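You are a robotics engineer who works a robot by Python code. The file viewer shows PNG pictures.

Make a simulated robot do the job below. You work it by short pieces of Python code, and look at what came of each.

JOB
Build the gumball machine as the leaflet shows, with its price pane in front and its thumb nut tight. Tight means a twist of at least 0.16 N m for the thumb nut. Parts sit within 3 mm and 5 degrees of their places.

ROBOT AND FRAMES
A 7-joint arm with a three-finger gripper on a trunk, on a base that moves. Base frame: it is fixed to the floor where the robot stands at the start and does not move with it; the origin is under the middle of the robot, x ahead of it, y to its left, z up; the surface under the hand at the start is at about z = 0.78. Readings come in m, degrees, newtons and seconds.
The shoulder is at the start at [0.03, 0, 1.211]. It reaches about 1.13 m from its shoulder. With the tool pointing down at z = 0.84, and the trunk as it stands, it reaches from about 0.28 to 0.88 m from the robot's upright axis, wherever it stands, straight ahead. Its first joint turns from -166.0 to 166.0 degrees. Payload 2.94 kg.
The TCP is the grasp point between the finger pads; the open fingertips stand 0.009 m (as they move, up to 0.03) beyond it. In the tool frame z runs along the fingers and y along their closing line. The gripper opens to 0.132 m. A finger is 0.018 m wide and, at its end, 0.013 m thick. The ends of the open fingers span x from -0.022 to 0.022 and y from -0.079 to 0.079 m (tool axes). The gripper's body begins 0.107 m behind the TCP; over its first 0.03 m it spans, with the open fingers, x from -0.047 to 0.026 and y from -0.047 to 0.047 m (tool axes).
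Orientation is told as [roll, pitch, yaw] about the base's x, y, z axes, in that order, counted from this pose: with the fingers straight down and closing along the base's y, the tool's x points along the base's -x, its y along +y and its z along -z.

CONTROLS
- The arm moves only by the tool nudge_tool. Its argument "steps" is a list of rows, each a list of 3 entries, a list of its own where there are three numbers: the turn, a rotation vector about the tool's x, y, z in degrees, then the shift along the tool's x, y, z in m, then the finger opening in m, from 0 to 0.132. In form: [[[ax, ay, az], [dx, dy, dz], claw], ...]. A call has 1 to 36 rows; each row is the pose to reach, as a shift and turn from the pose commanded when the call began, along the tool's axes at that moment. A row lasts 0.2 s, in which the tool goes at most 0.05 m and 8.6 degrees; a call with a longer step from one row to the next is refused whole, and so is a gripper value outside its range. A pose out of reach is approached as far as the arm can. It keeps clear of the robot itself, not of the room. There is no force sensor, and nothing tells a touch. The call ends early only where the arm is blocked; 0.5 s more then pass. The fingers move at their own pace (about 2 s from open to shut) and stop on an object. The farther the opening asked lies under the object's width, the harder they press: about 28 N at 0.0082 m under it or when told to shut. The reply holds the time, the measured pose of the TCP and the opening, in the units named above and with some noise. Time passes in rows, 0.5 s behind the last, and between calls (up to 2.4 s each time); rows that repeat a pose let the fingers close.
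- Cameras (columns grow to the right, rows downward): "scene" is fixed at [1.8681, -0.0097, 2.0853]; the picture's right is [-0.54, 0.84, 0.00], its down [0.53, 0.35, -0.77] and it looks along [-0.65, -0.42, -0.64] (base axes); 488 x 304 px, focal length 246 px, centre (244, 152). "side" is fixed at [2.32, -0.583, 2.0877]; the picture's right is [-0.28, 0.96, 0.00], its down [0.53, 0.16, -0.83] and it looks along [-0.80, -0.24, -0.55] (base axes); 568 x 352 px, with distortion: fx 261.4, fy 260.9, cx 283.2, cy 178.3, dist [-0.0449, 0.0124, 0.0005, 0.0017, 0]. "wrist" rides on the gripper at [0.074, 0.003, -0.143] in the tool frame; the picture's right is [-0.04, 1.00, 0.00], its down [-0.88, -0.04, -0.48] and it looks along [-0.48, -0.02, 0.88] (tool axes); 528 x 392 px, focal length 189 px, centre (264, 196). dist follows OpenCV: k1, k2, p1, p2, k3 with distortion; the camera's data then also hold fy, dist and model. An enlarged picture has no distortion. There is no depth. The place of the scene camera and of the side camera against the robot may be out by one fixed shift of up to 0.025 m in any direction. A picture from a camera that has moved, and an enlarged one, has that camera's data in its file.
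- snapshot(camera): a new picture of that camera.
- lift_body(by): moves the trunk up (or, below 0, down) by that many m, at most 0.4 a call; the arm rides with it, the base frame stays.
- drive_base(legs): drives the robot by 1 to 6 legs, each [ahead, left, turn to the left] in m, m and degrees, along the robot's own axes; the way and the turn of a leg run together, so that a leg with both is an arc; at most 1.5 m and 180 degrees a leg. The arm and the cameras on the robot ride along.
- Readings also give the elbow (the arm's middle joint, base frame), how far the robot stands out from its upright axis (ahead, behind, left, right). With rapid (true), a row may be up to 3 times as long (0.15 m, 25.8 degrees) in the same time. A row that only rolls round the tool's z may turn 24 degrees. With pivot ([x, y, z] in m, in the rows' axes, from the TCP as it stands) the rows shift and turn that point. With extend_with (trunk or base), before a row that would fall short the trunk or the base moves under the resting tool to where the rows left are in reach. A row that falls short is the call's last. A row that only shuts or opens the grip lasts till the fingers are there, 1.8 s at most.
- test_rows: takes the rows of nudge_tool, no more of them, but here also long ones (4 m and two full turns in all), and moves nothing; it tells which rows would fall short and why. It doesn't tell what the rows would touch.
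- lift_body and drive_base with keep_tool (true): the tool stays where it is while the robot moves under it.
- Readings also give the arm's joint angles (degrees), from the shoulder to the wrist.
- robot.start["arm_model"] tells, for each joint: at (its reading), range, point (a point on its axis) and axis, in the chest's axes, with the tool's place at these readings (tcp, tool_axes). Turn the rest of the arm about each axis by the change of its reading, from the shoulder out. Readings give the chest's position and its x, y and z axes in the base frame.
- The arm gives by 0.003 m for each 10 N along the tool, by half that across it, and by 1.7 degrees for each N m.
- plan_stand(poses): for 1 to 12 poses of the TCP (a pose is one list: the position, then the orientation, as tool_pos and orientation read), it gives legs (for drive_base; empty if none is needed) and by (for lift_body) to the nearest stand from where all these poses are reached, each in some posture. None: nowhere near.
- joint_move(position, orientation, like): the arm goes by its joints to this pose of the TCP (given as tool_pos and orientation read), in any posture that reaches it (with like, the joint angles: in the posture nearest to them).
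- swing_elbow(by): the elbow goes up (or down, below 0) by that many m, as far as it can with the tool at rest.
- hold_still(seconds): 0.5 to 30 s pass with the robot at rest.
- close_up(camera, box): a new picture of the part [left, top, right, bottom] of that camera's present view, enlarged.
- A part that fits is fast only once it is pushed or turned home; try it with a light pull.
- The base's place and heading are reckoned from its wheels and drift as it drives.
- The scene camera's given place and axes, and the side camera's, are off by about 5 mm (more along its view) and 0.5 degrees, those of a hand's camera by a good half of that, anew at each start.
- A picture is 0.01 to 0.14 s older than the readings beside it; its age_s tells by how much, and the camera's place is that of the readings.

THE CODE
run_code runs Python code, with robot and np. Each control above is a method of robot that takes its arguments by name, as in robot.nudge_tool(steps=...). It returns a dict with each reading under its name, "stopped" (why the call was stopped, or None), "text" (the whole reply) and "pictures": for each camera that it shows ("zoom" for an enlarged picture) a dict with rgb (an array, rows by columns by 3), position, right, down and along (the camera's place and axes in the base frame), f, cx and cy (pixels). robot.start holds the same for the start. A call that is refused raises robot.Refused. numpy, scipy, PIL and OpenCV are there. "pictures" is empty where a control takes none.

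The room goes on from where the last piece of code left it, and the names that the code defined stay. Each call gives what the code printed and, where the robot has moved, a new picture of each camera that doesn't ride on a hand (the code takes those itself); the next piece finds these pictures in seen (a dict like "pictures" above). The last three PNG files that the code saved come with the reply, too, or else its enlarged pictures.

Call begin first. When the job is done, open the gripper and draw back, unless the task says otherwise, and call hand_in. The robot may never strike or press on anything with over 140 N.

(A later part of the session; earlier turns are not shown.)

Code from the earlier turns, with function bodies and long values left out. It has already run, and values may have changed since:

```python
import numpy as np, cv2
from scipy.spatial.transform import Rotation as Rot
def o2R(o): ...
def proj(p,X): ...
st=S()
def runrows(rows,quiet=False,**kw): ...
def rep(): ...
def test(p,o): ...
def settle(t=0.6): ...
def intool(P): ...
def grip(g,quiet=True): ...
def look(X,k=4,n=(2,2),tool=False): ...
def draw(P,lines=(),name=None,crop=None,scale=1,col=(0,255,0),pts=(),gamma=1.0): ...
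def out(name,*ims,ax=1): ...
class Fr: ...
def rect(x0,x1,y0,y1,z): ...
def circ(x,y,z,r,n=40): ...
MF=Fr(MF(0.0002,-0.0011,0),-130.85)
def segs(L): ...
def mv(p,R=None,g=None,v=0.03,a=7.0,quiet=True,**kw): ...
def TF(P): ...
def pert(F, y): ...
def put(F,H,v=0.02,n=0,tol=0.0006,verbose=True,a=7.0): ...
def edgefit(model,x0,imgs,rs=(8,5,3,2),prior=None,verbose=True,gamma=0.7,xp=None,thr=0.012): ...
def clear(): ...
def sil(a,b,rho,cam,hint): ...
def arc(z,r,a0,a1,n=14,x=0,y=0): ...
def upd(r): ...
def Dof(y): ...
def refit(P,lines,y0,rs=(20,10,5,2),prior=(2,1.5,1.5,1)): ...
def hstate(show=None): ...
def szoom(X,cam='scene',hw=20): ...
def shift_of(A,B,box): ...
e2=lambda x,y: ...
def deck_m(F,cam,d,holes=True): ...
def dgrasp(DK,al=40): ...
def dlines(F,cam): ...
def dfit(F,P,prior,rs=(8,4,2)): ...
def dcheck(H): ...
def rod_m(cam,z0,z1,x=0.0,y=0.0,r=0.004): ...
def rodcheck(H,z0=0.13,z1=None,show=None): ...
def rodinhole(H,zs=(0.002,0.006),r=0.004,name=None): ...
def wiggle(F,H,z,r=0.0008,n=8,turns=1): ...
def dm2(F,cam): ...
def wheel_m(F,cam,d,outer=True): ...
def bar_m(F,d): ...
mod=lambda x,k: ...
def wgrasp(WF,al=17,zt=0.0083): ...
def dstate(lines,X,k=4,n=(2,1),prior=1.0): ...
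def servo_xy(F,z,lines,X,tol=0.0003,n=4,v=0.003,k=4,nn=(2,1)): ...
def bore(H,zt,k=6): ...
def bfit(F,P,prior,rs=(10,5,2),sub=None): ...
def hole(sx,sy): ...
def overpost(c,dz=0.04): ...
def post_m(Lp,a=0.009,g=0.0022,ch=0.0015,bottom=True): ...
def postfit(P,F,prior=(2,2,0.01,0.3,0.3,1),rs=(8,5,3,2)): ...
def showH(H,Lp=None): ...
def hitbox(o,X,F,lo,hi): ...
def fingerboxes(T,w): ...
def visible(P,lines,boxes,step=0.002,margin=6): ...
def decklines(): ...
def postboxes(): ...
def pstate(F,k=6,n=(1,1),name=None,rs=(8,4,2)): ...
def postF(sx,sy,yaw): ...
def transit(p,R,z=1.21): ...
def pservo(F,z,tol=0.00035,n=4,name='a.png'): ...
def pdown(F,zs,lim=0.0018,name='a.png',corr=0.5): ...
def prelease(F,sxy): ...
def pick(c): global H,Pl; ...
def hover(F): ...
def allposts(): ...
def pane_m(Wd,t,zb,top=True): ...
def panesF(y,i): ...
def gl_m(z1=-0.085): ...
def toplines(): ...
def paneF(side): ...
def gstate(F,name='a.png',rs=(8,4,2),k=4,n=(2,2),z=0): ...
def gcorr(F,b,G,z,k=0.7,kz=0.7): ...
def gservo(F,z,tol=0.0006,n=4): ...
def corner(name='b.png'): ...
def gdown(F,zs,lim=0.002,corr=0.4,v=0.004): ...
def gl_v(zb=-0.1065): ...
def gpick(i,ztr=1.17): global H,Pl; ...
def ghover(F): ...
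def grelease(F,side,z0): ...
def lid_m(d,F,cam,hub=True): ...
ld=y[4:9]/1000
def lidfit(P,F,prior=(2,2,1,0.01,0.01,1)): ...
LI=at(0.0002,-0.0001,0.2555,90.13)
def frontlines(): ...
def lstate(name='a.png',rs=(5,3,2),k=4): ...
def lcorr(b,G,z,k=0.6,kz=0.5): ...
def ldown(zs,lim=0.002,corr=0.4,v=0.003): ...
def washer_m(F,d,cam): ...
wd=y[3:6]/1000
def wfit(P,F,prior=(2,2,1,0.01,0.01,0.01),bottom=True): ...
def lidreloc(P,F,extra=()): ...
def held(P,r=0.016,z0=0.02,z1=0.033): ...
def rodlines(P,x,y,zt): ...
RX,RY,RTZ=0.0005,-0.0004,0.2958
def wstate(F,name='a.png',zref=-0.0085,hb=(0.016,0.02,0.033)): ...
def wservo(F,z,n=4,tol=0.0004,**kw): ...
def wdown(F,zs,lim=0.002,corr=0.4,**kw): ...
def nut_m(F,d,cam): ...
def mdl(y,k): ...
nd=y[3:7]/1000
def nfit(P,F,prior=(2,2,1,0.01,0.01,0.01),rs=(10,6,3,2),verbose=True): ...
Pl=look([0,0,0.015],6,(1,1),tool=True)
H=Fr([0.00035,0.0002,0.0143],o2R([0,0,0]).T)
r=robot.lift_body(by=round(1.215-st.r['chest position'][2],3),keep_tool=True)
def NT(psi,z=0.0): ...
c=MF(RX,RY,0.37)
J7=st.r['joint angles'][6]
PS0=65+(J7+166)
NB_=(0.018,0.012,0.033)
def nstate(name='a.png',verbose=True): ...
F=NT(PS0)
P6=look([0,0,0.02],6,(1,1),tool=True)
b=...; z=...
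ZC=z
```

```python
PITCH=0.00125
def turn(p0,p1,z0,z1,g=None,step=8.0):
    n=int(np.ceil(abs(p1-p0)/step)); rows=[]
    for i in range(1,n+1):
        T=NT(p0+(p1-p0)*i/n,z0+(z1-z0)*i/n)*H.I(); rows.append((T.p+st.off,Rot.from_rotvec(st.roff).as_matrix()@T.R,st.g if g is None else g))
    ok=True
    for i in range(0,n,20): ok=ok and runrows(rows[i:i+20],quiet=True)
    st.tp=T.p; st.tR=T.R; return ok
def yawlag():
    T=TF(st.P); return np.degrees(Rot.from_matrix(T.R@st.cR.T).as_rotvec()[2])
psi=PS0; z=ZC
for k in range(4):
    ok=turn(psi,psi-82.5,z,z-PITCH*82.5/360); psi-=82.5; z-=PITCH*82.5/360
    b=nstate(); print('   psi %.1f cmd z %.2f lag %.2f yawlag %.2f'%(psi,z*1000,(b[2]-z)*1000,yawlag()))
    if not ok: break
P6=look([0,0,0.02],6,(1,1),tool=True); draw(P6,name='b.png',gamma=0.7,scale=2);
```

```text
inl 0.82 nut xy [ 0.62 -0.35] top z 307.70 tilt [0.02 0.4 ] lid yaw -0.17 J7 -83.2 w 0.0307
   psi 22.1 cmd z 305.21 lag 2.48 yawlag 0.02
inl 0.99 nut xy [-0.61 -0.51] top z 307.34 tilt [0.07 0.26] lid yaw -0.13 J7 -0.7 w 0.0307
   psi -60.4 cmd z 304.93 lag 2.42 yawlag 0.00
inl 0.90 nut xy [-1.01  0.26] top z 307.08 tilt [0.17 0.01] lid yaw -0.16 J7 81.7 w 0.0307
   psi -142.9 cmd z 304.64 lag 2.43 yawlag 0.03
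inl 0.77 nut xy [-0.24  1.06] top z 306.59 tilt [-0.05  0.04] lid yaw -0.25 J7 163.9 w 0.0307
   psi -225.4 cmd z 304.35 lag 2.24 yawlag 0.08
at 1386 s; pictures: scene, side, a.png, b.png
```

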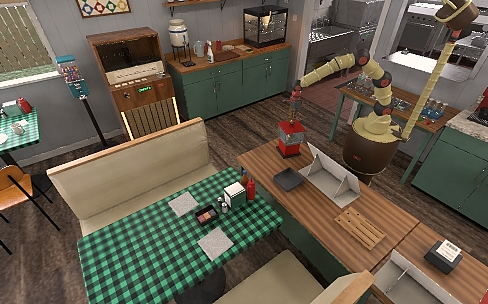

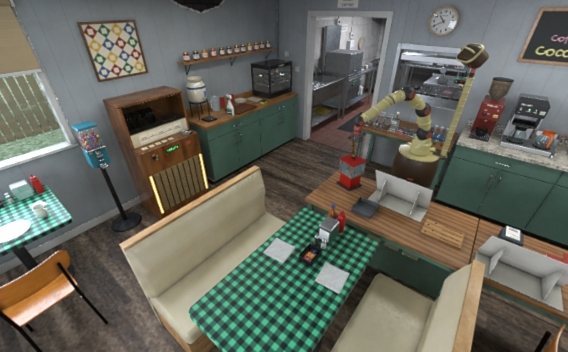

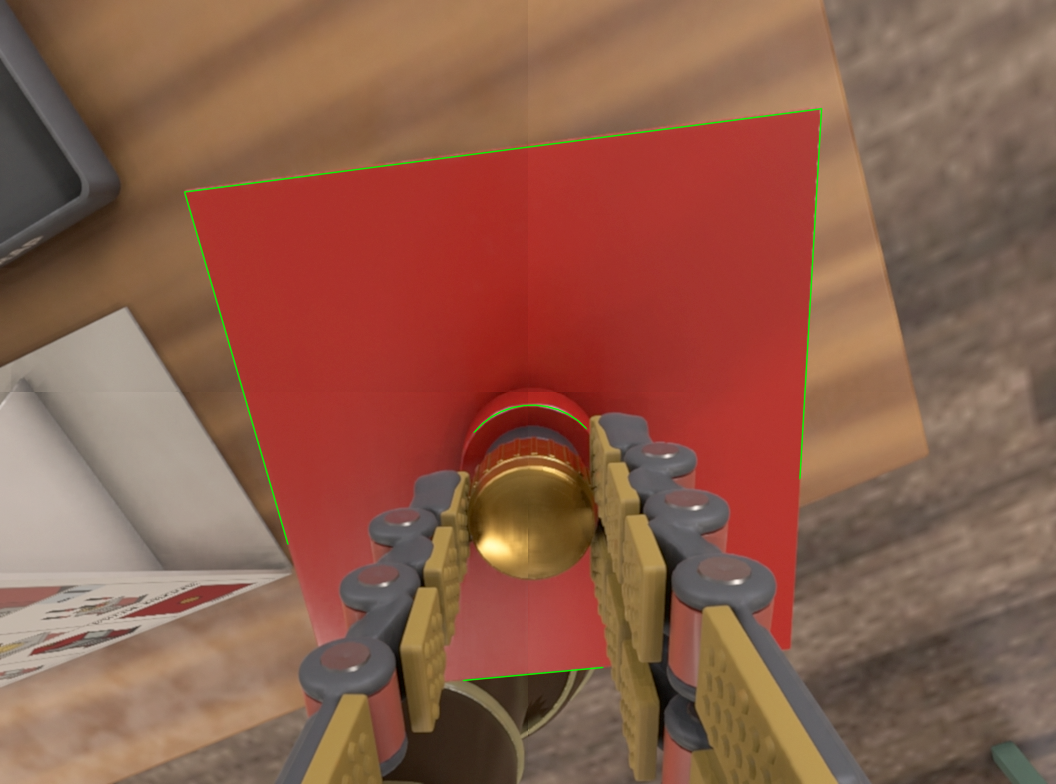

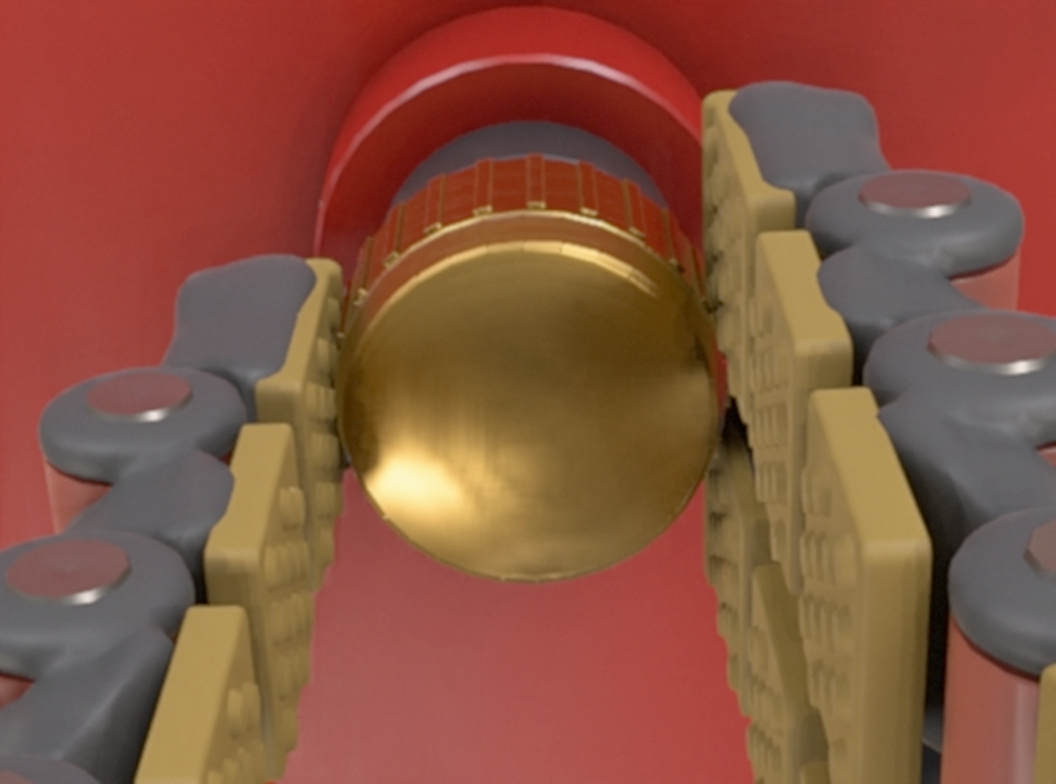

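```python
zn=b[2]
for dz in (0.0,0.0015,0.003):
    put(NT(psi,zn+dz),H,v=0.002); b=nstate(); print('  cmd %.1f lag %.2f'%((zn+dz)*1000,(b[2]-zn-dz)*1000))
put(NT(psi,zn),H,v=0.002); b=nstate()
```

```text
inl 0.76 nut xy [-0.25  1.04] top z 306.57 tilt [-0.05  0.03] lid yaw -0.17 J7 163.9 w 0.0307
  cmd 306.6 lag -0.02
inl 0.78 nut xy [-0.26  1.02] top z 306.63 tilt [-0.04  0.02] lid yaw -0.18 J7 163.9 w 0.0307
  cmd 308.1 lag -1.47
inl 0.76 nut xy [-0.27  1.02] top z 306.61 tilt [-0.05  0.04] lid yaw -0.18 J7 163.9 w 0.0307
  cmd 309.6 lag -2.98
inl 0.76 nut xy [-0.24  1.06] top z 306.60 tilt [-0.05  0.06] lid yaw -0.18 J7 164.0 w 0.0307
at 1388 s; pictures: scene, side, a.png
```

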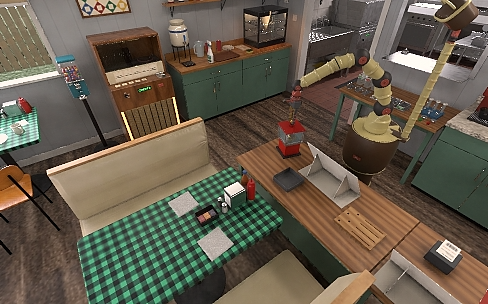

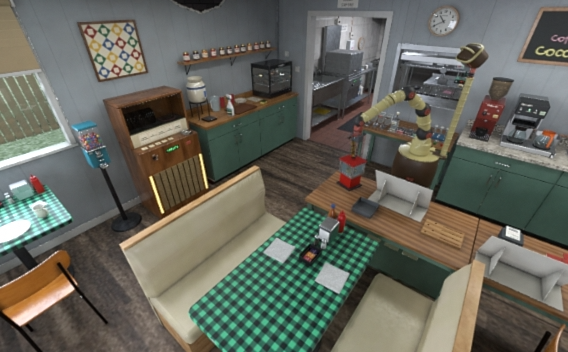

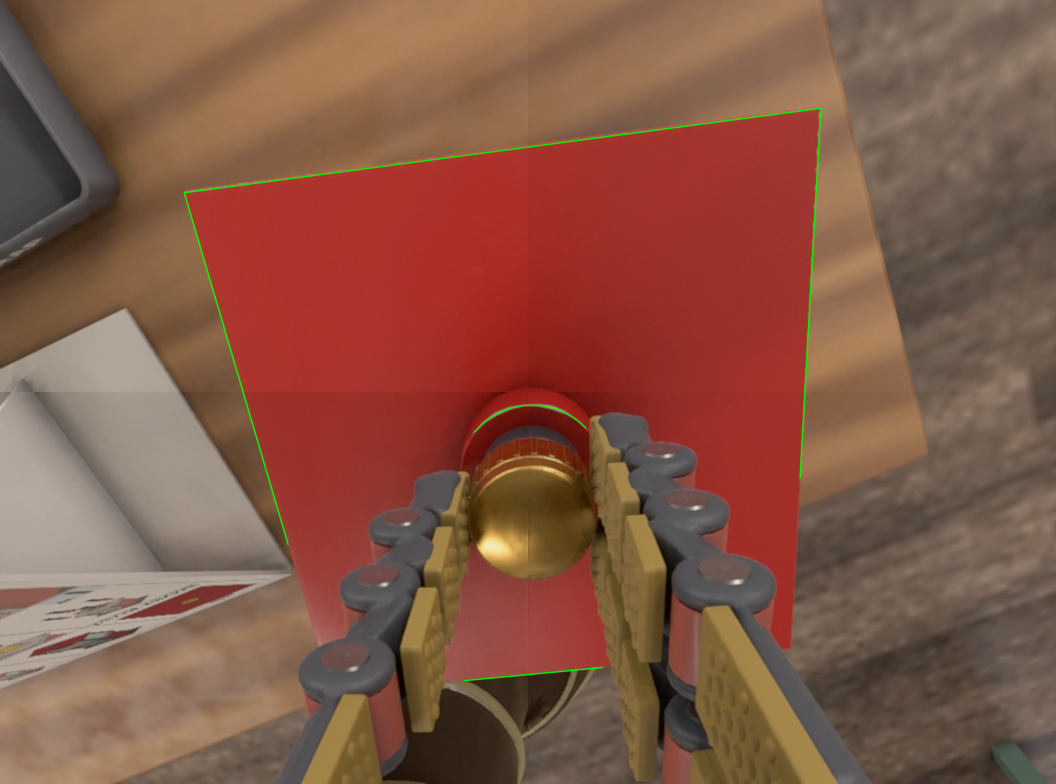

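```python
H=Fr([0.0,0.0001,0.0143],o2R([0,0,0]).T)
def ribs(P=None,Hn=None):
    P=look([0,0,0.02],6,(1,1),tool=True) if P is None else P; Qn=intool(P); st.P6=P
    Hn=H if Hn is None else Hn
    ln=[s for l in nut_m(Fr([0,0,0],0),nd,Hn.inv(Qn['position']))[:2] for s in segs(l)]
    y=edgefit(lambda y,k:[pert(Hn,[y[0],y[1],y[2],0,0,0])(l) for l in ln],np.zeros(3),[Qn],rs=(8,4,2),prior=[1.5,1.5,0.3],verbose=False); Hn=pert(Hn,[y[0],y[1],y[2],0,0,0])
    a=np.radians(np.arange(180-37.5,180+37.5,0.25)); g=np.asarray(P['rgb']).astype(np.float32).mean(2); s=0
    for zz in np.linspace(-0.0145,-0.006,9):
        uv=(proj(Qn,Hn(np.c_[0.0162*np.cos(a),0.0162*np.sin(a),zz+0*a]))-0.5).astype(np.float32); s=s+cv2.remap(g,uv[None,:,0],uv[None,:,1],cv2.INTER_LINEAR)[0]
    from scipy.ndimage import gaussian_filter1d as gf
    d=np.abs(s-gf(s,8)); f=(d*np.exp(-24j*a)).sum()/d.sum()
    return np.degrees(-np.angle(f))/24,abs(f),Hn.p
def back(zn):
    global psi
    grip(0.046); turn(psi,PS0,zn,zn,step=8.5); psi=PS0; settle(0.4)
LOG=[]
def stroke(g,nseg=4,span=330,verbose=True):
    global psi,zn
    grip(g); b=nstate(verbose=False); r0=ribs(); print('gripped w %.4f tool z %.2f ribs %.1f (%.2f)'%(st.w,b[2]*1000,r0[0],r0[1]),(r0[2]*1000).round(1)); z=zn; z00=b[2]
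    for k in range(nseg):
        d=span/nseg; ok=turn(psi,psi-d,z,z-PITCH*d/360); psi-=d; z-=PITCH*d/360
        b=nstate(verbose=False); r=ribs(); sl=(r[0]-r0[0]+7.5)%15-7.5; LOG.append((psi,g,yawlag(),sl))
        print('   psi %.1f z %.2f lag %.2f xy %s yawlag %.2f slip %.1f (%.2f) lid %.2f'%(psi,b[2]*1000,(b[2]-z)*1000,(b[:2]*1000).round(1),yawlag(),sl,r[1],st.lidyaw))
        if not ok or abs(sl)>2: zn=zn+(b[2]-z00); return False
    zn=zn+(b[2]-z00); return True
print(ribs(P6),ribs(Pl))
PITCH=0.0014
back(zn); b=nstate(); ok=stroke(0.0285); print(ok,zn); draw(st.P6,name='b.png',gamma=0.7,scale=2);
```

```text
(np.float64(-3.7803683209025642), np.float64(0.4078748909143372), array([0.0004, 0.0002, 0.0142])) (np.float64(-2.6412669660837778), np.float64(0.3449174240582418), array([0.0004, 0.0002, 0.0143]))
Traceback (most recent call last):
  File "code214", line 28, in <module>
    back(zn); b=nstate(); ok=stroke(0.0285); print(ok,zn); draw(st.P6,name='b.png',gamma=0.7,scale=2);
    ~~~~^^^^
  File "code214", line 15, in back
    grip(0.046); turn(psi,PS0,zn,zn,step=8.5); psi=PS0; settle(0.4)
                                                        ~~~~~~^^^^^
  File "code9", line 18, in settle
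    upd(robot.hold_still(seconds=t))
        ~~~~~~~~~~~~~~~~^^^^^^^^^^^
Refused: 0.4 is not a number from 0.5 to 30
at 1398 s; pictures: scene, side
```

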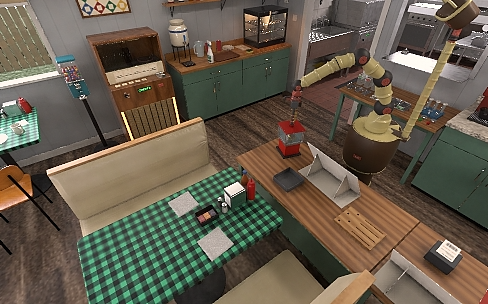

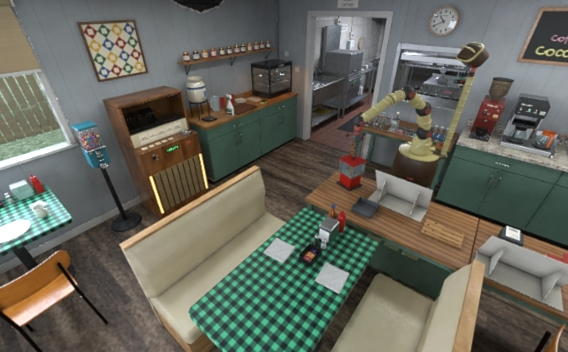

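```python
def back(zn):
    global psi
    grip(0.046); turn(psi,PS0,zn,zn,step=8.5); psi=PS0; settle(0.5)
print(psi); b=nstate(); print(ribs()); ok=stroke(0.0285); print(ok,zn); draw(st.P6,name='b.png',gamma=0.7,scale=2);
```

```text
104.6
inl 0.71 nut xy [ 0.05 -0.85] top z 307.05 tilt [-0.05  0.34] lid yaw 0.01 J7 -165.9 w 0.046
(np.float64(-2.9667364845430417), np.float64(0.3421644274571105), array([ 0.001 , -0.0006,  0.0145]))
gripped w 0.0312 tool z 307.00 ribs -2.7 (0.46) [ 1.1  0.3 14.3]
   psi 22.1 z 306.88 lag 0.60 xy [0.5 0.1] yawlag 0.15 slip 2.2 (0.44) lid -0.38
False 0.30646796244607405
at 1402 s; pictures: scene, side, a.png, b.png
```

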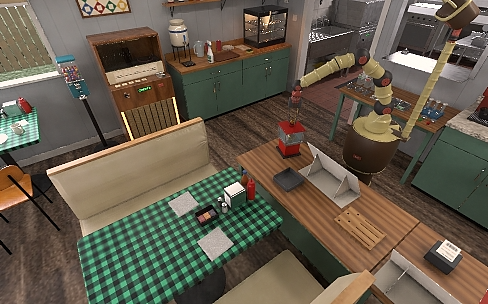

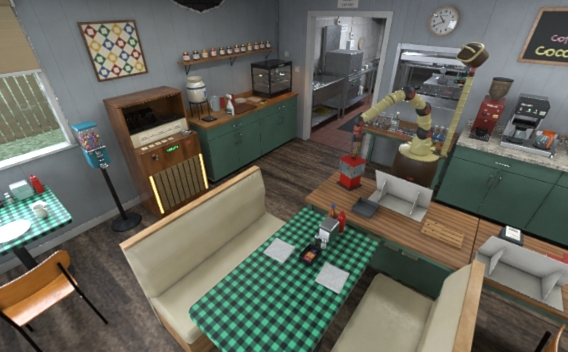

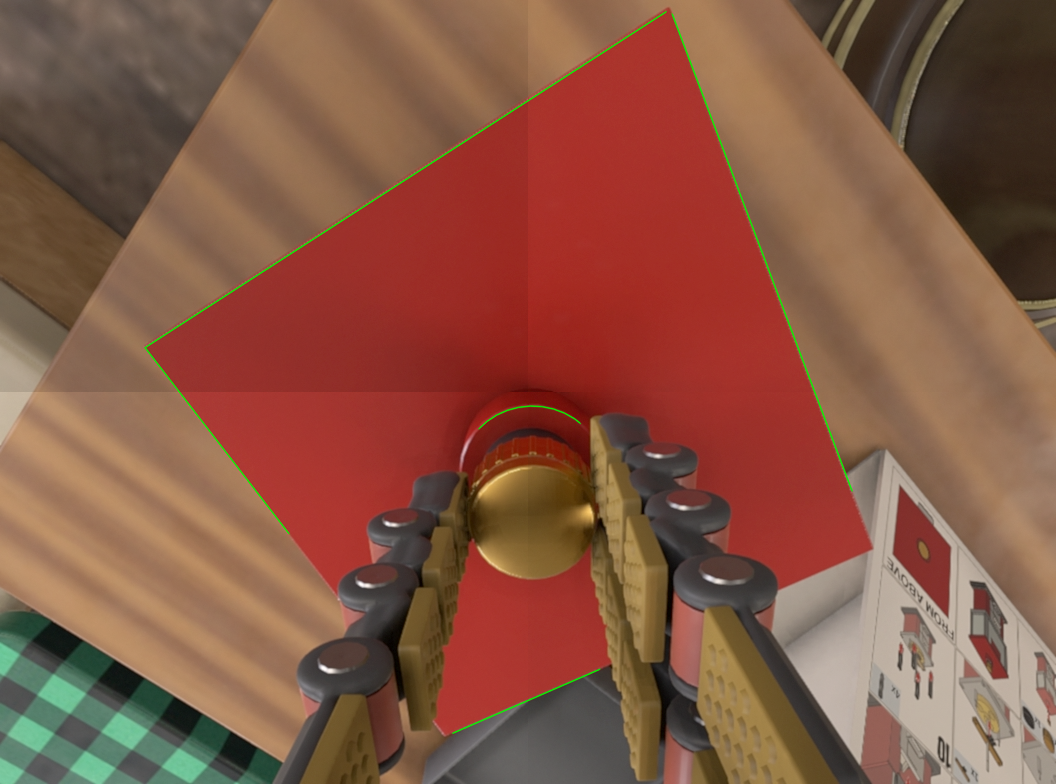

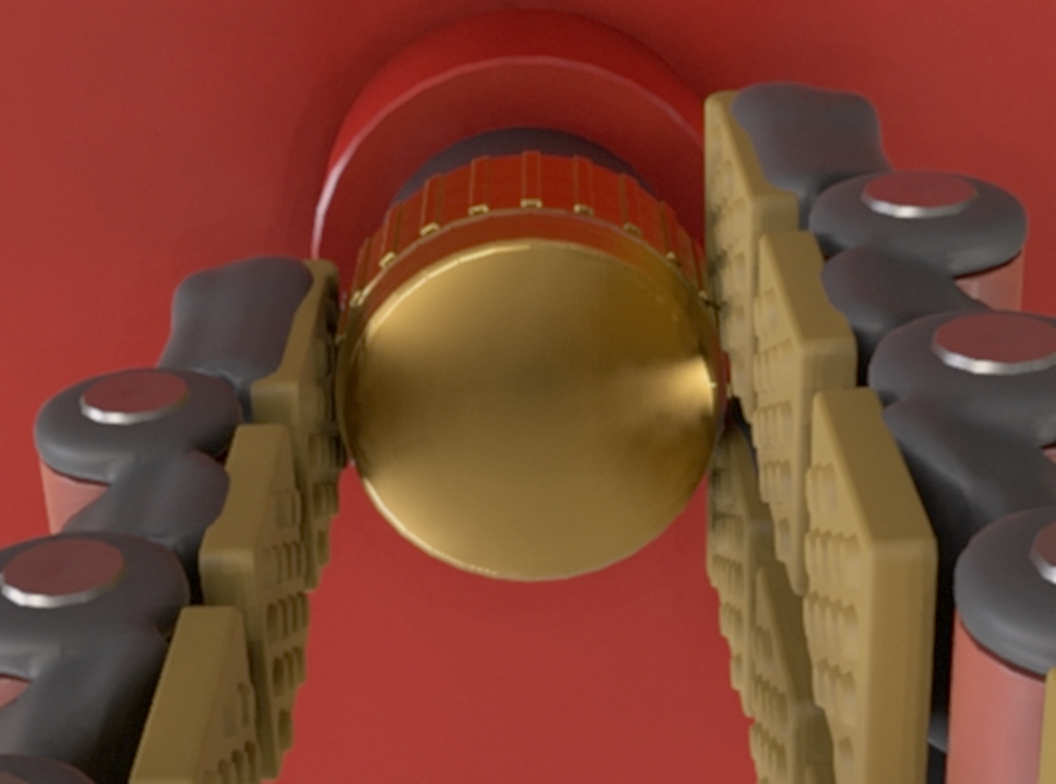

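```python
PE=PS0-330
def stroke(g,seg=82.5,thr=4.0):
    global psi,zn
    if abs(st.g-g)>1e-5: grip(g)
    b=nstate(verbose=False); r0=ribs(); print('gripped w %.4f tool z %.2f ribs %.1f (%.2f)'%(st.w,b[2]*1000,r0[0],r0[1]),(r0[2]*1000).round(1)); z=zn; z00=b[2]; res=True
    while psi>PE+1:
        d=min(seg,psi-PE); ok=turn(psi,psi-d,z,z-PITCH*d/360); psi-=d; z-=PITCH*d/360
        b=nstate(verbose=False); r=ribs(); sl=(r[0]-r0[0]+7.5)%15-7.5; r0=r; LOG.append((psi,g,yawlag(),sl))
        print('   psi %.1f z %.2f lag %.2f xy %s yawlag %.2f slip %.1f (%.2f) lid %.2f'%(psi,b[2]*1000,(b[2]-z)*1000,(b[:2]*1000).round(1),LOG[-1][2],sl,r[1],st.lidyaw))
        if not ok or abs(sl)>thr: res=False; break
    zn=zn+(b[2]-z00); return res
ok=stroke(0.0255); print(ok,zn)
for i in range(2):
    if ok: back(zn); ok=stroke(0.0265); print(ok,zn)
draw(st.P6,name='b.png',gamma=0.7,scale=2);
```

```text
gripped w 0.0306 tool z 306.89 ribs -0.5 (0.41) [ 0.4  0.3 14.1]
   psi -60.4 z 306.46 lag 0.31 xy [-0.3 -0.2] yawlag 0.20 slip -3.1 (0.40) lid -0.24
   psi -142.9 z 306.37 lag 0.55 xy [-0.8 -0.2] yawlag 0.08 slip 0.9 (0.42) lid -0.33
   psi -225.4 z 305.85 lag 0.34 xy [-0.6  0.6] yawlag 0.02 slip 0.9 (0.42) lid -0.34
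True 0.30542554381049275
gripped w 0.0312 tool z 305.52 ribs -1.5 (0.34) [ 1.   0.2 14.5]
   psi 22.1 z 305.32 lag 0.22 xy [-0.3  0.6] yawlag 0.21 slip 2.1 (0.36) lid -0.16
   psi -60.4 z 304.84 lag 0.05 xy [-0.1  0.2] yawlag 0.06 slip -1.8 (0.38) lid -0.24
   psi -142.9 z 304.61 lag 0.15 xy [-0.3 -0.3] yawlag 0.11 slip 0.7 (0.37) lid -0.35
   psi -225.4 z 304.16 lag 0.01 xy [-0.6  0.2] yawlag 0.01 slip 0.9 (0.44) lid -0.31
True 0.30405830486078306
gripped w 0.0311 tool z 304.99 ribs 1.1 (0.32) [ 0.7  0.3 14.5]
   psi 22.1 z 304.80 lag 1.07 xy [-0.1  0.5] yawlag 0.37 slip 1.4 (0.39) lid -0.38
   psi -60.4 z 304.29 lag 0.88 xy [-0.1  0.1] yawlag 0.01 slip -2.6 (0.41) lid -0.08
   psi -142.9 z 303.95 lag 0.86 xy [-0.4 -0.2] yawlag 0.07 slip 0.5 (0.41) lid -0.31
   psi -225.4 z 303.45 lag 0.67 xy [-0.6  0.4] yawlag 0.15 slip 1.6 (0.44) lid -0.40
True 0.30251380442624304
at 1456 s; pictures: scene, side, a.png, b.png
```

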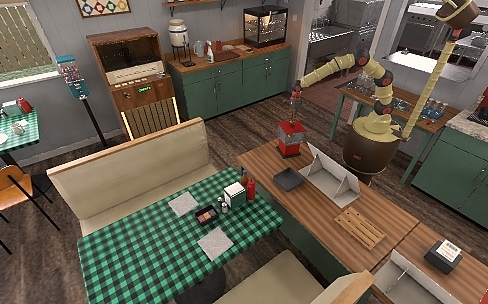

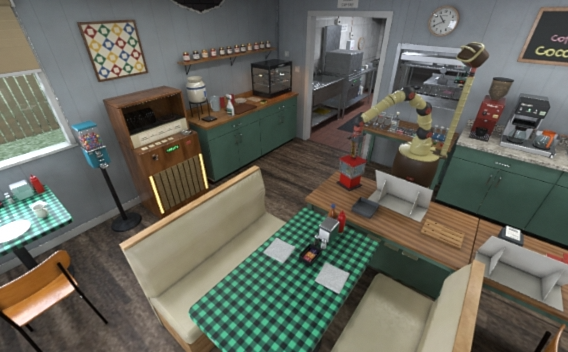

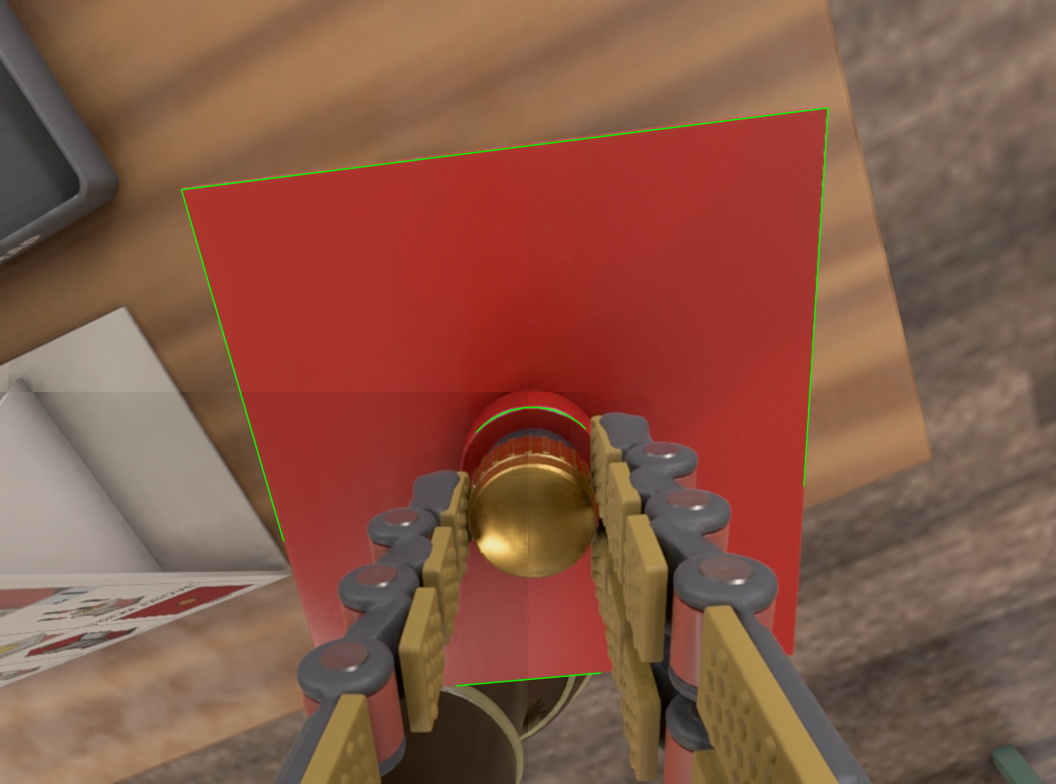

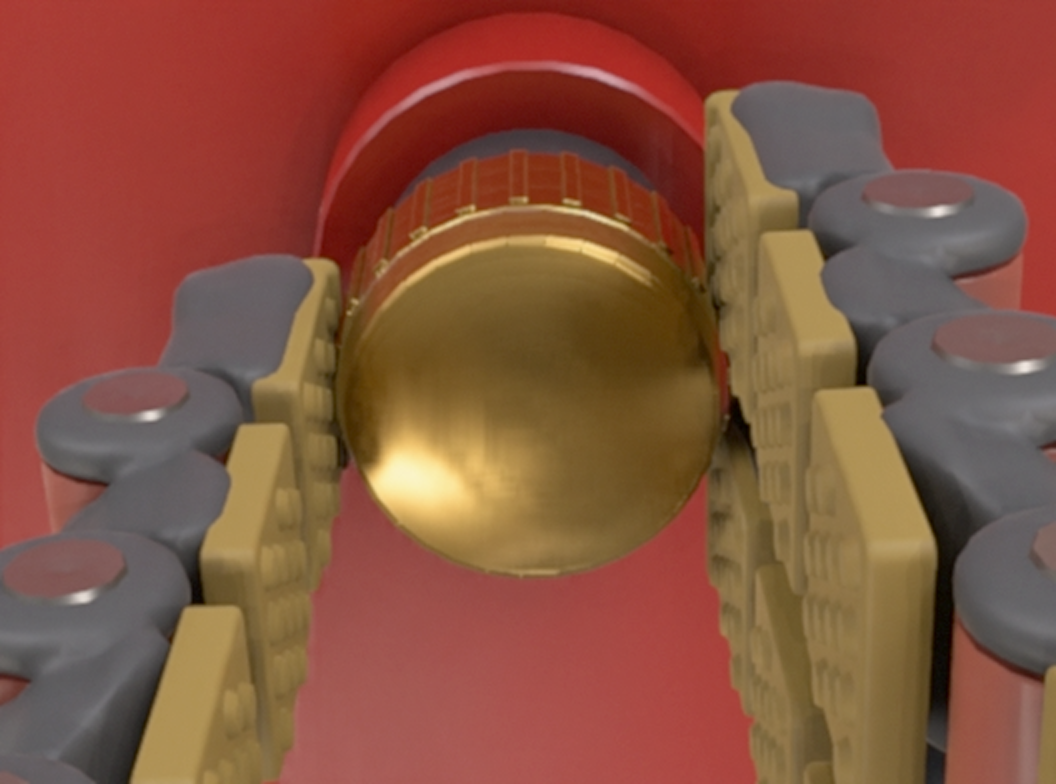

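```python
PITCH=0.00125; zn=0.3034
for i in range(3):
    z_=zn; back(zn); ok=stroke(0.0275); print(ok,zn)
    if not ok: break
    zn=z_-0.00115
draw(st.P6,name='b.png',gamma=0.7,scale=2);
```

```text
gripped w 0.0313 tool z 303.51 ribs 2.3 (0.35) [ 0.7  0.2 14.5]
   psi 22.1 z 303.23 lag 0.12 xy [-0.1  0.3] yawlag -0.30 slip 0.3 (0.37) lid -0.30
   psi -60.4 z 302.98 lag 0.15 xy [-0.2 -0. ] yawlag -0.11 slip -2.4 (0.38) lid -0.27
   psi -142.9 z 302.73 lag 0.19 xy [-0.7 -0. ] yawlag -0.21 slip 0.5 (0.36) lid -0.25
   psi -225.4 z 302.59 lag 0.34 xy [-0.4  0.4] yawlag 0.07 slip -5.2 (0.40) lid -0.52
False 0.3024858447105917
at 1480 s; pictures: scene, side, a.png, b.png
```

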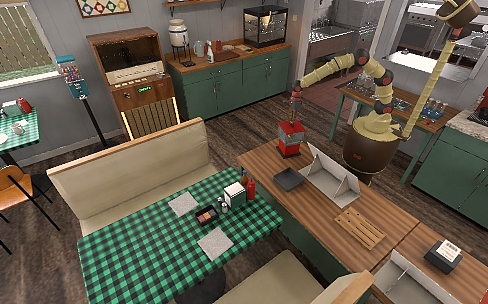

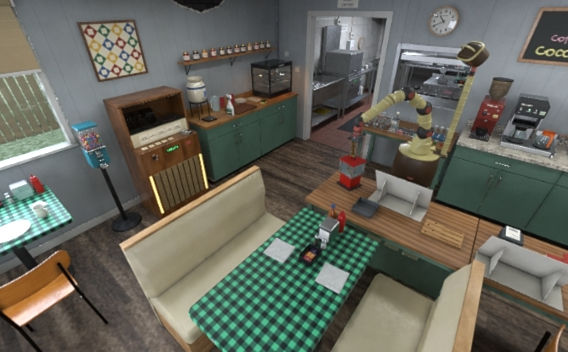

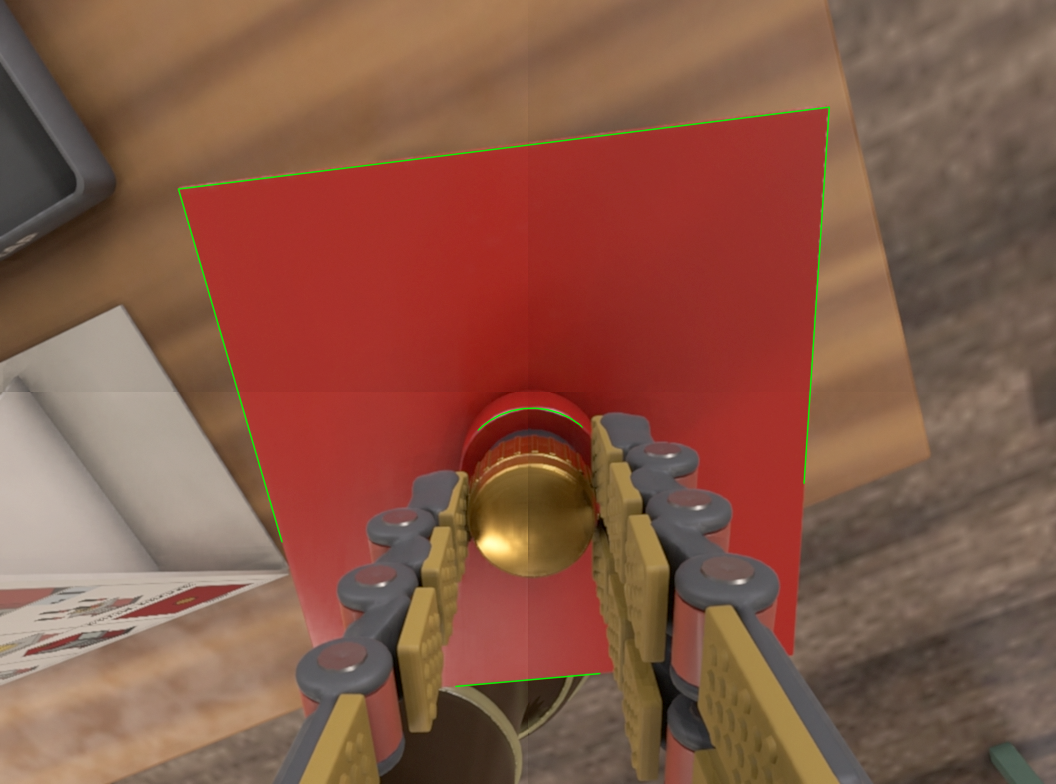

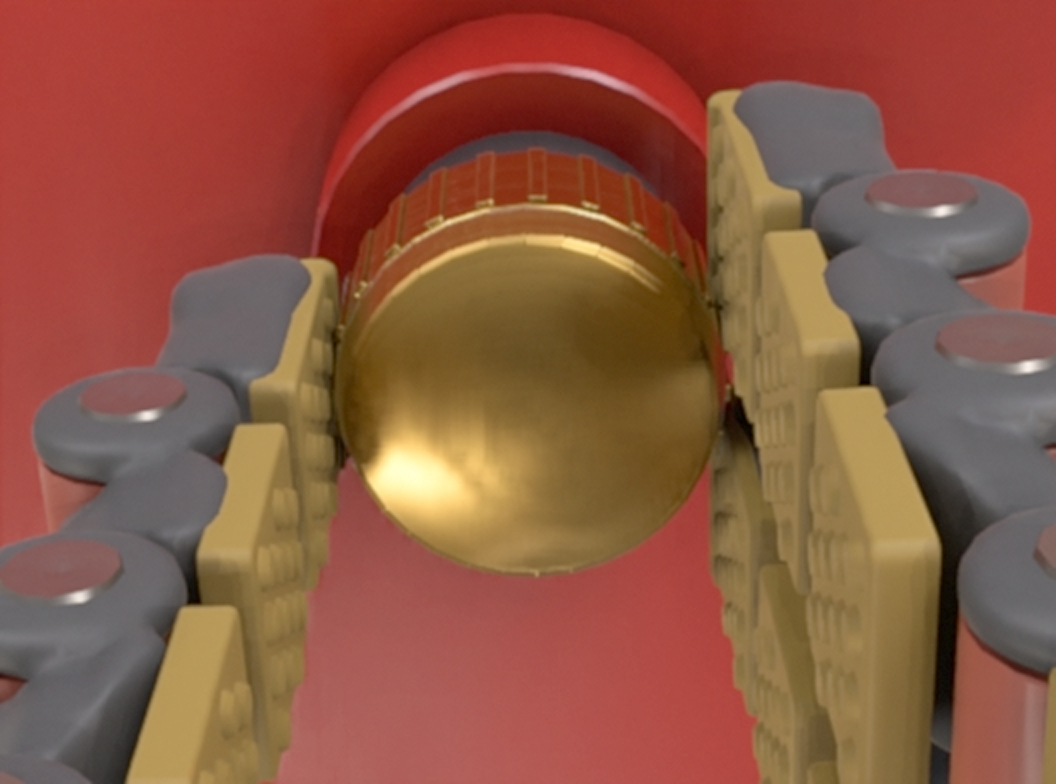

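```python
print(st.w); off_n,roff_n=st.off.copy(),st.roff.copy()
grip(0.05); turn(psi,49.15,zn,zn,step=8.5); psi=49.15
def sideview(name='a.png'):
    global SV
    mv(st.tp+[0,0,0.06],v=0.015); mv(MF(0.12,0,0.38),[0,0,49.15],g=0.10,v=0.03); ok=mv(MF(0.10,0,0.30),[0,-42,49.15],v=0.02,a=5); settle(0.7); rep(); clear()
    SV=look(MF(0,0,0.285),6,(1,1)); u,v=proj(SV,MF(0,0,0.285)); print(MF.inv(SV['position']))
    draw(SV,name=name,crop=(u-140,v-110,u+140,v+110),scale=4,gamma=0.7)
print(test(MF(0.10,0,0.30),[0,-42,49.15]))
sideview()
```

```text
0.0313
every row is in reach
t 1496 pos [ 0.2715 -0.6377  1.0795] ori [ -0.1 -41.6  49.6] w 0.0997 err mm [-0.3 -0.   3.5] deg [-0.3 -0.1  0.2] J [65.5, 47.6, 15.8, 54.2, 30.6, 91.6, -137.7]
arm axis clearance: rod 0.278 leaflet 0.493 elbow [ 0.092 -0.391  1.437] wrist [ 0.153 -0.771  1.282] chest z 1.2237
[ 0.2579 -0.0022  0.3603]
at 1496 s; pictures: scene, side, a.png
```

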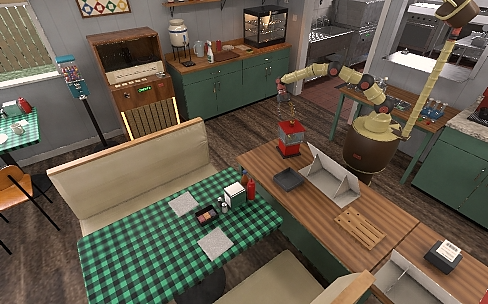

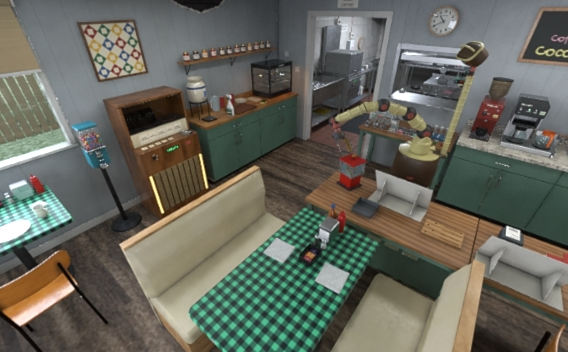

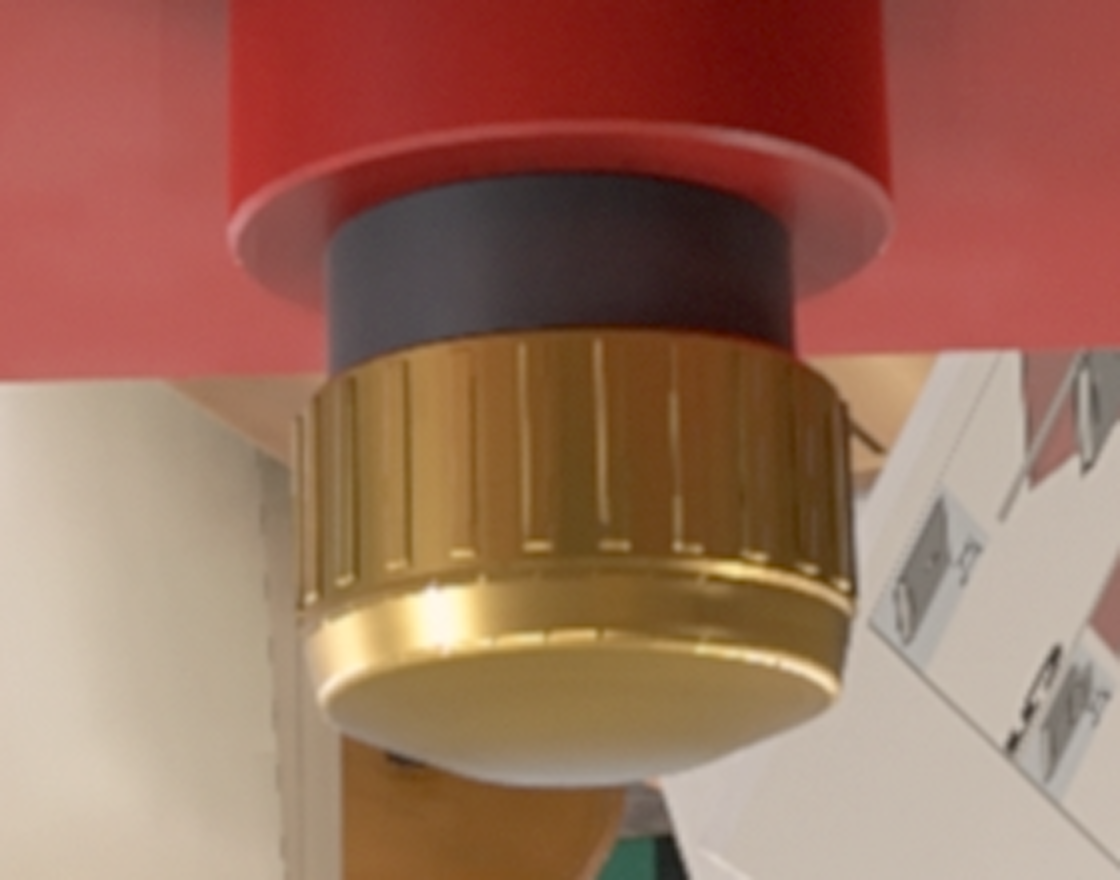

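```python
def stack_m(y,cam):
    x0,y0,zh,zb,zs,zt,wx,wy,nx,ny=np.array(y)/1000; c=MF.inv(cam); a=np.degrees(np.arctan2(c[1],c[0]))
    o=[arc(zh,ld[1],a-100,a+100,24,x0,y0),arc(zh-ld[2],ld[1],a-70,a+70,14,x0,y0),arc(zh,wd[0],a-70,a+70,14,wx,wy),arc(zb,0.0160,a-65,a+65,14,nx,ny),arc(zs,nd[1],a-65,a+65,14,nx,ny),arc(zt,nd[0],a-80,a+80,14,nx,ny)]
    for t in (-1,1):
        h=np.cross([0,0,t],c); o+=[sil([x0,y0,zh-0.015],[x0,y0,zh-0.002],ld[1],c,h),sil([wx,wy,zh+0.001],[wx,wy,zh+0.007],wd[0],c,h)]
    return [MF(l) for l in o]
y=edgefit(lambda y,k:stack_m(y,SV['position']),[0,0,272.6,282.4,295,299.2,0,0,0,0],[SV],rs=(8,5,3,2),prior=[1,2,3,3,3,3,1,2,1,2])
u,v=proj(SV,MF(0,0,0.285))
a=draw(SV,stack_m(y,SV['position']),crop=(u-100,v-110,u+100,v+100),scale=3.5,gamma=0.7)
b=np.asarray(SV['rgb'])[int(v-75):int(v+5),int(u-75):int(u+75)].astype(float); b=(255*np.clip((b-10)/90,0,1)).astype(np.uint8); b=cv2.resize(b,None,fx=5,fy=5,interpolation=cv2.INTER_CUBIC)
out('a.png',a,b)
```

```text
fit [ -0.12  -0.46 273.11 283.21 296.22 300.64  -0.34  -0.38  -0.1   -0.75] med px 0.41 inl 0.81 n 104
at 1496 s; pictures: a.png
```

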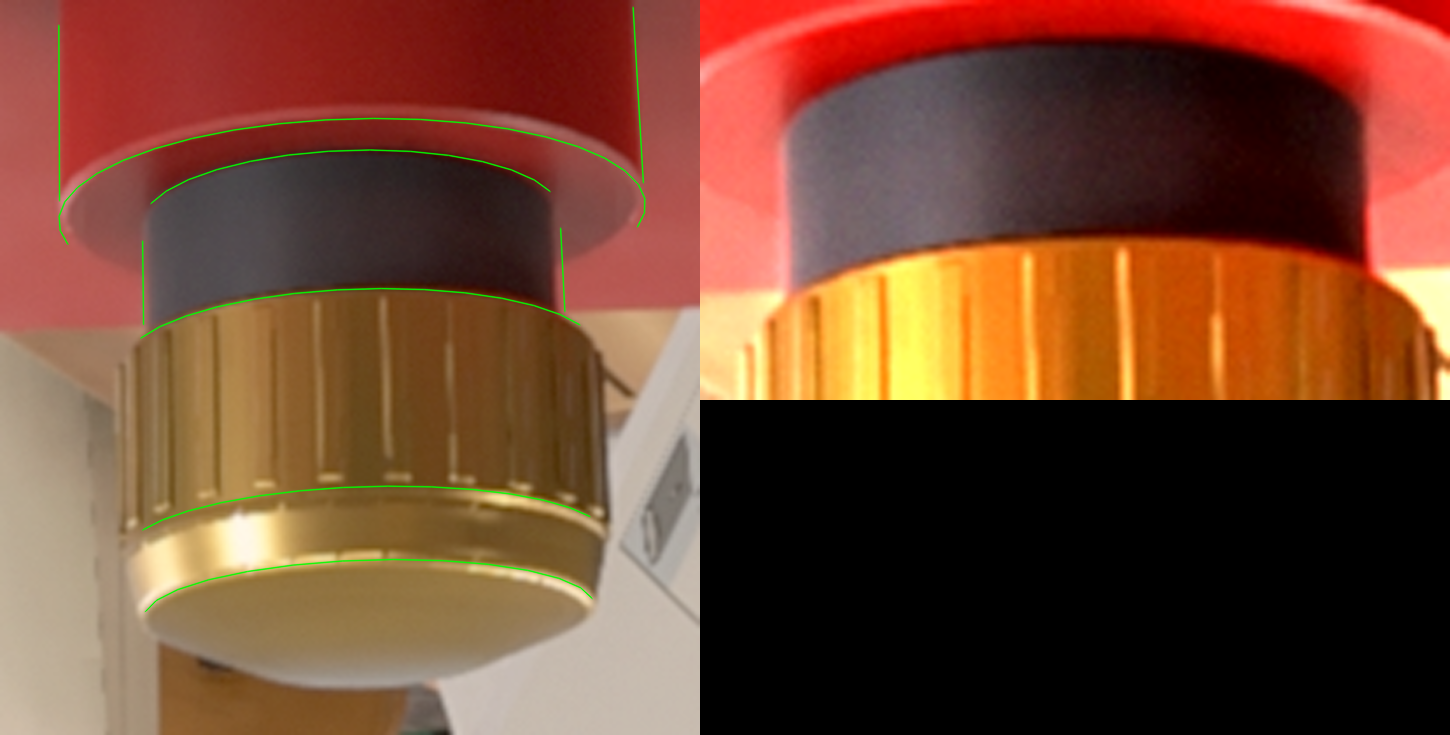

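```python
mv(MF(0.12,0,0.38),[0,0,49.15],g=0.046,v=0.02,a=5); mv(MF(RX,RY,0.37),v=0.025)
st.off,st.roff=off_n.copy(),roff_n.copy(); zn=0.3010; psi=10.0
put(NT(psi,zn+0.03),H,v=0.015); b=nstate()
if np.hypot(b[0],b[1])<0.003:
    st.off=st.off-0.6*(MF.R@(b-[0,0,zn+0.03]))
    for i in range(3):
        put(NT(psi,zn),H,v=0.006); b=nstate()
        if np.hypot(b[0],b[1])<0.0006 and abs(b[2]-zn)<0.001: break
        st.off=st.off-0.6*(MF.R@(b-[0,0,zn]))
def lagstep(d,show=True):
    global psi
    turn(psi,psi-d,zn,zn,step=2.0); psi-=d; settle(0.5); b=nstate(name=None,verbose=False)
    lc=np.degrees(Rot.from_matrix(st.Tc.R@st.cR.T).as_rotvec()[2]); lr=yawlag(); J=st.r['joint angles']; r=ribs()
    row=(psi,lc,lr,-(J[6]+61.4+psi),r[0],b[2]*1000,st.w*1000,J[0])
    if show: print('psi %.1f lag cam %.2f read %.2f J7 %.2f ribs %.1f z %.2f w %.1f J1 %.1f'%row)
    return row
B0=np.array([lagstep(2.0) for i in range(8)]); print(B0[:,1:4].mean(0),B0[:,1:4].std(0))
```

```text
inl 0.75 nut xy [ 0.78 -0.48] top z 331.53 tilt [0.  0.2] lid yaw -0.04 J7 -71.2 w 0.0454
inl 0.88 nut xy [ 1.   -0.33] top z 301.42 tilt [-0.01  0.15] lid yaw -0.04 J7 -71.2 w 0.0454
inl 0.86 nut xy [0.23 0.38] top z 301.71 tilt [0.1  0.19] lid yaw -0.04 J7 -71.1 w 0.0454
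psi 8.0 lag cam 0.16 read 0.05 J7 -0.20 ribs 4.2 z 301.88 w 45.4 J1 45.7
psi 6.0 lag cam 0.15 read -0.01 J7 -0.20 ribs 6.0 z 300.86 w 45.4 J1 45.7
psi 4.0 lag cam 0.16 read 0.11 J7 -0.20 ribs -6.8 z 300.91 w 45.4 J1 45.7
psi 2.0 lag cam 0.17 read 0.06 J7 -0.20 ribs -4.1 z 301.08 w 45.4 J1 45.7
psi 0.0 lag cam 0.17 read 0.09 J7 -0.20 ribs -2.2 z 301.23 w 45.4 J1 45.7
psi -2.0 lag cam 0.19 read 0.05 J7 -0.20 ribs -0.3 z 301.61 w 45.4 J1 45.7
psi -4.0 lag cam 0.23 read 0.05 J7 -0.20 ribs 1.8 z 301.54 w 45.4 J1 45.7
psi -6.0 lag cam 0.22 read 0.07 J7 -0.20 ribs 3.5 z 301.63 w 45.4 J1 45.7
[ 0.181   0.0585 -0.2   ] [0.0282 0.0335 0.    ]
at 1513 s; pictures: scene, side, a.png
```

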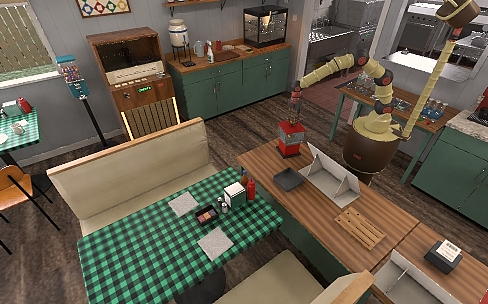

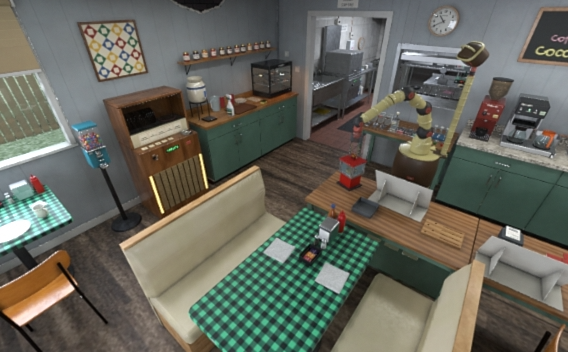

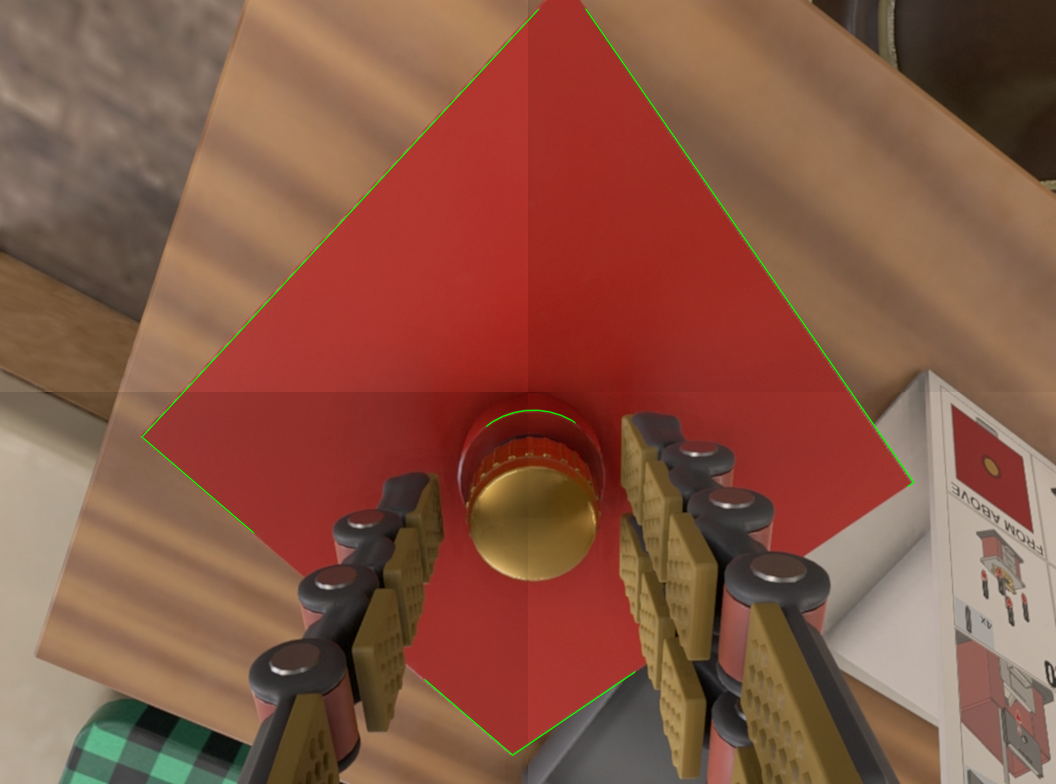

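```python
print(grip(0.0275)); r=lagstep(0.01)
B1_=np.array([lagstep(d) for d in (0.5,0.5,1,2,2,2,2,2)]); print((B1_[-4:,1:4].mean(0)-B0[:,1:4].mean(0))/1.7,'N m')
```

```text
0.0312
psi -6.0 lag cam 0.14 read 0.05 J7 -0.39 ribs 3.5 z 301.61 w 31.2 J1 45.7
psi -6.5 lag cam 0.36 read 0.21 J7 -0.29 ribs 3.7 z 301.66 w 31.2 J1 45.6
psi -7.0 lag cam 0.59 read 0.45 J7 -0.19 ribs 3.7 z 301.61 w 31.2 J1 45.6
psi -8.0 lag cam 0.46 read 0.32 J7 -0.39 ribs 4.9 z 301.69 w 31.2 J1 45.5
psi -10.0 lag cam 0.48 read 0.31 J7 -0.29 ribs 6.4 z 301.76 w 30.7 J1 45.6
psi -12.0 lag cam 0.33 read 0.17 J7 -0.39 ribs -6.1 z 301.71 w 30.7 J1 45.6
psi -14.0 lag cam 0.24 read 0.03 J7 -0.29 ribs -4.2 z 301.61 w 30.7 J1 45.7
psi -16.0 lag cam 0.39 read 0.22 J7 -0.39 ribs -2.0 z 301.54 w 30.7 J1 45.6
psi -18.0 lag cam 0.86 read 0.39 J7 0.11 ribs 0.4 z 301.74 w 30.7 J1 45.7
[ 0.1615  0.0855 -0.0235] N m
at 1524 s; pictures: scene, side, 3135_zoom.png, 3136_zoom.png, 3137_zoom.png
```

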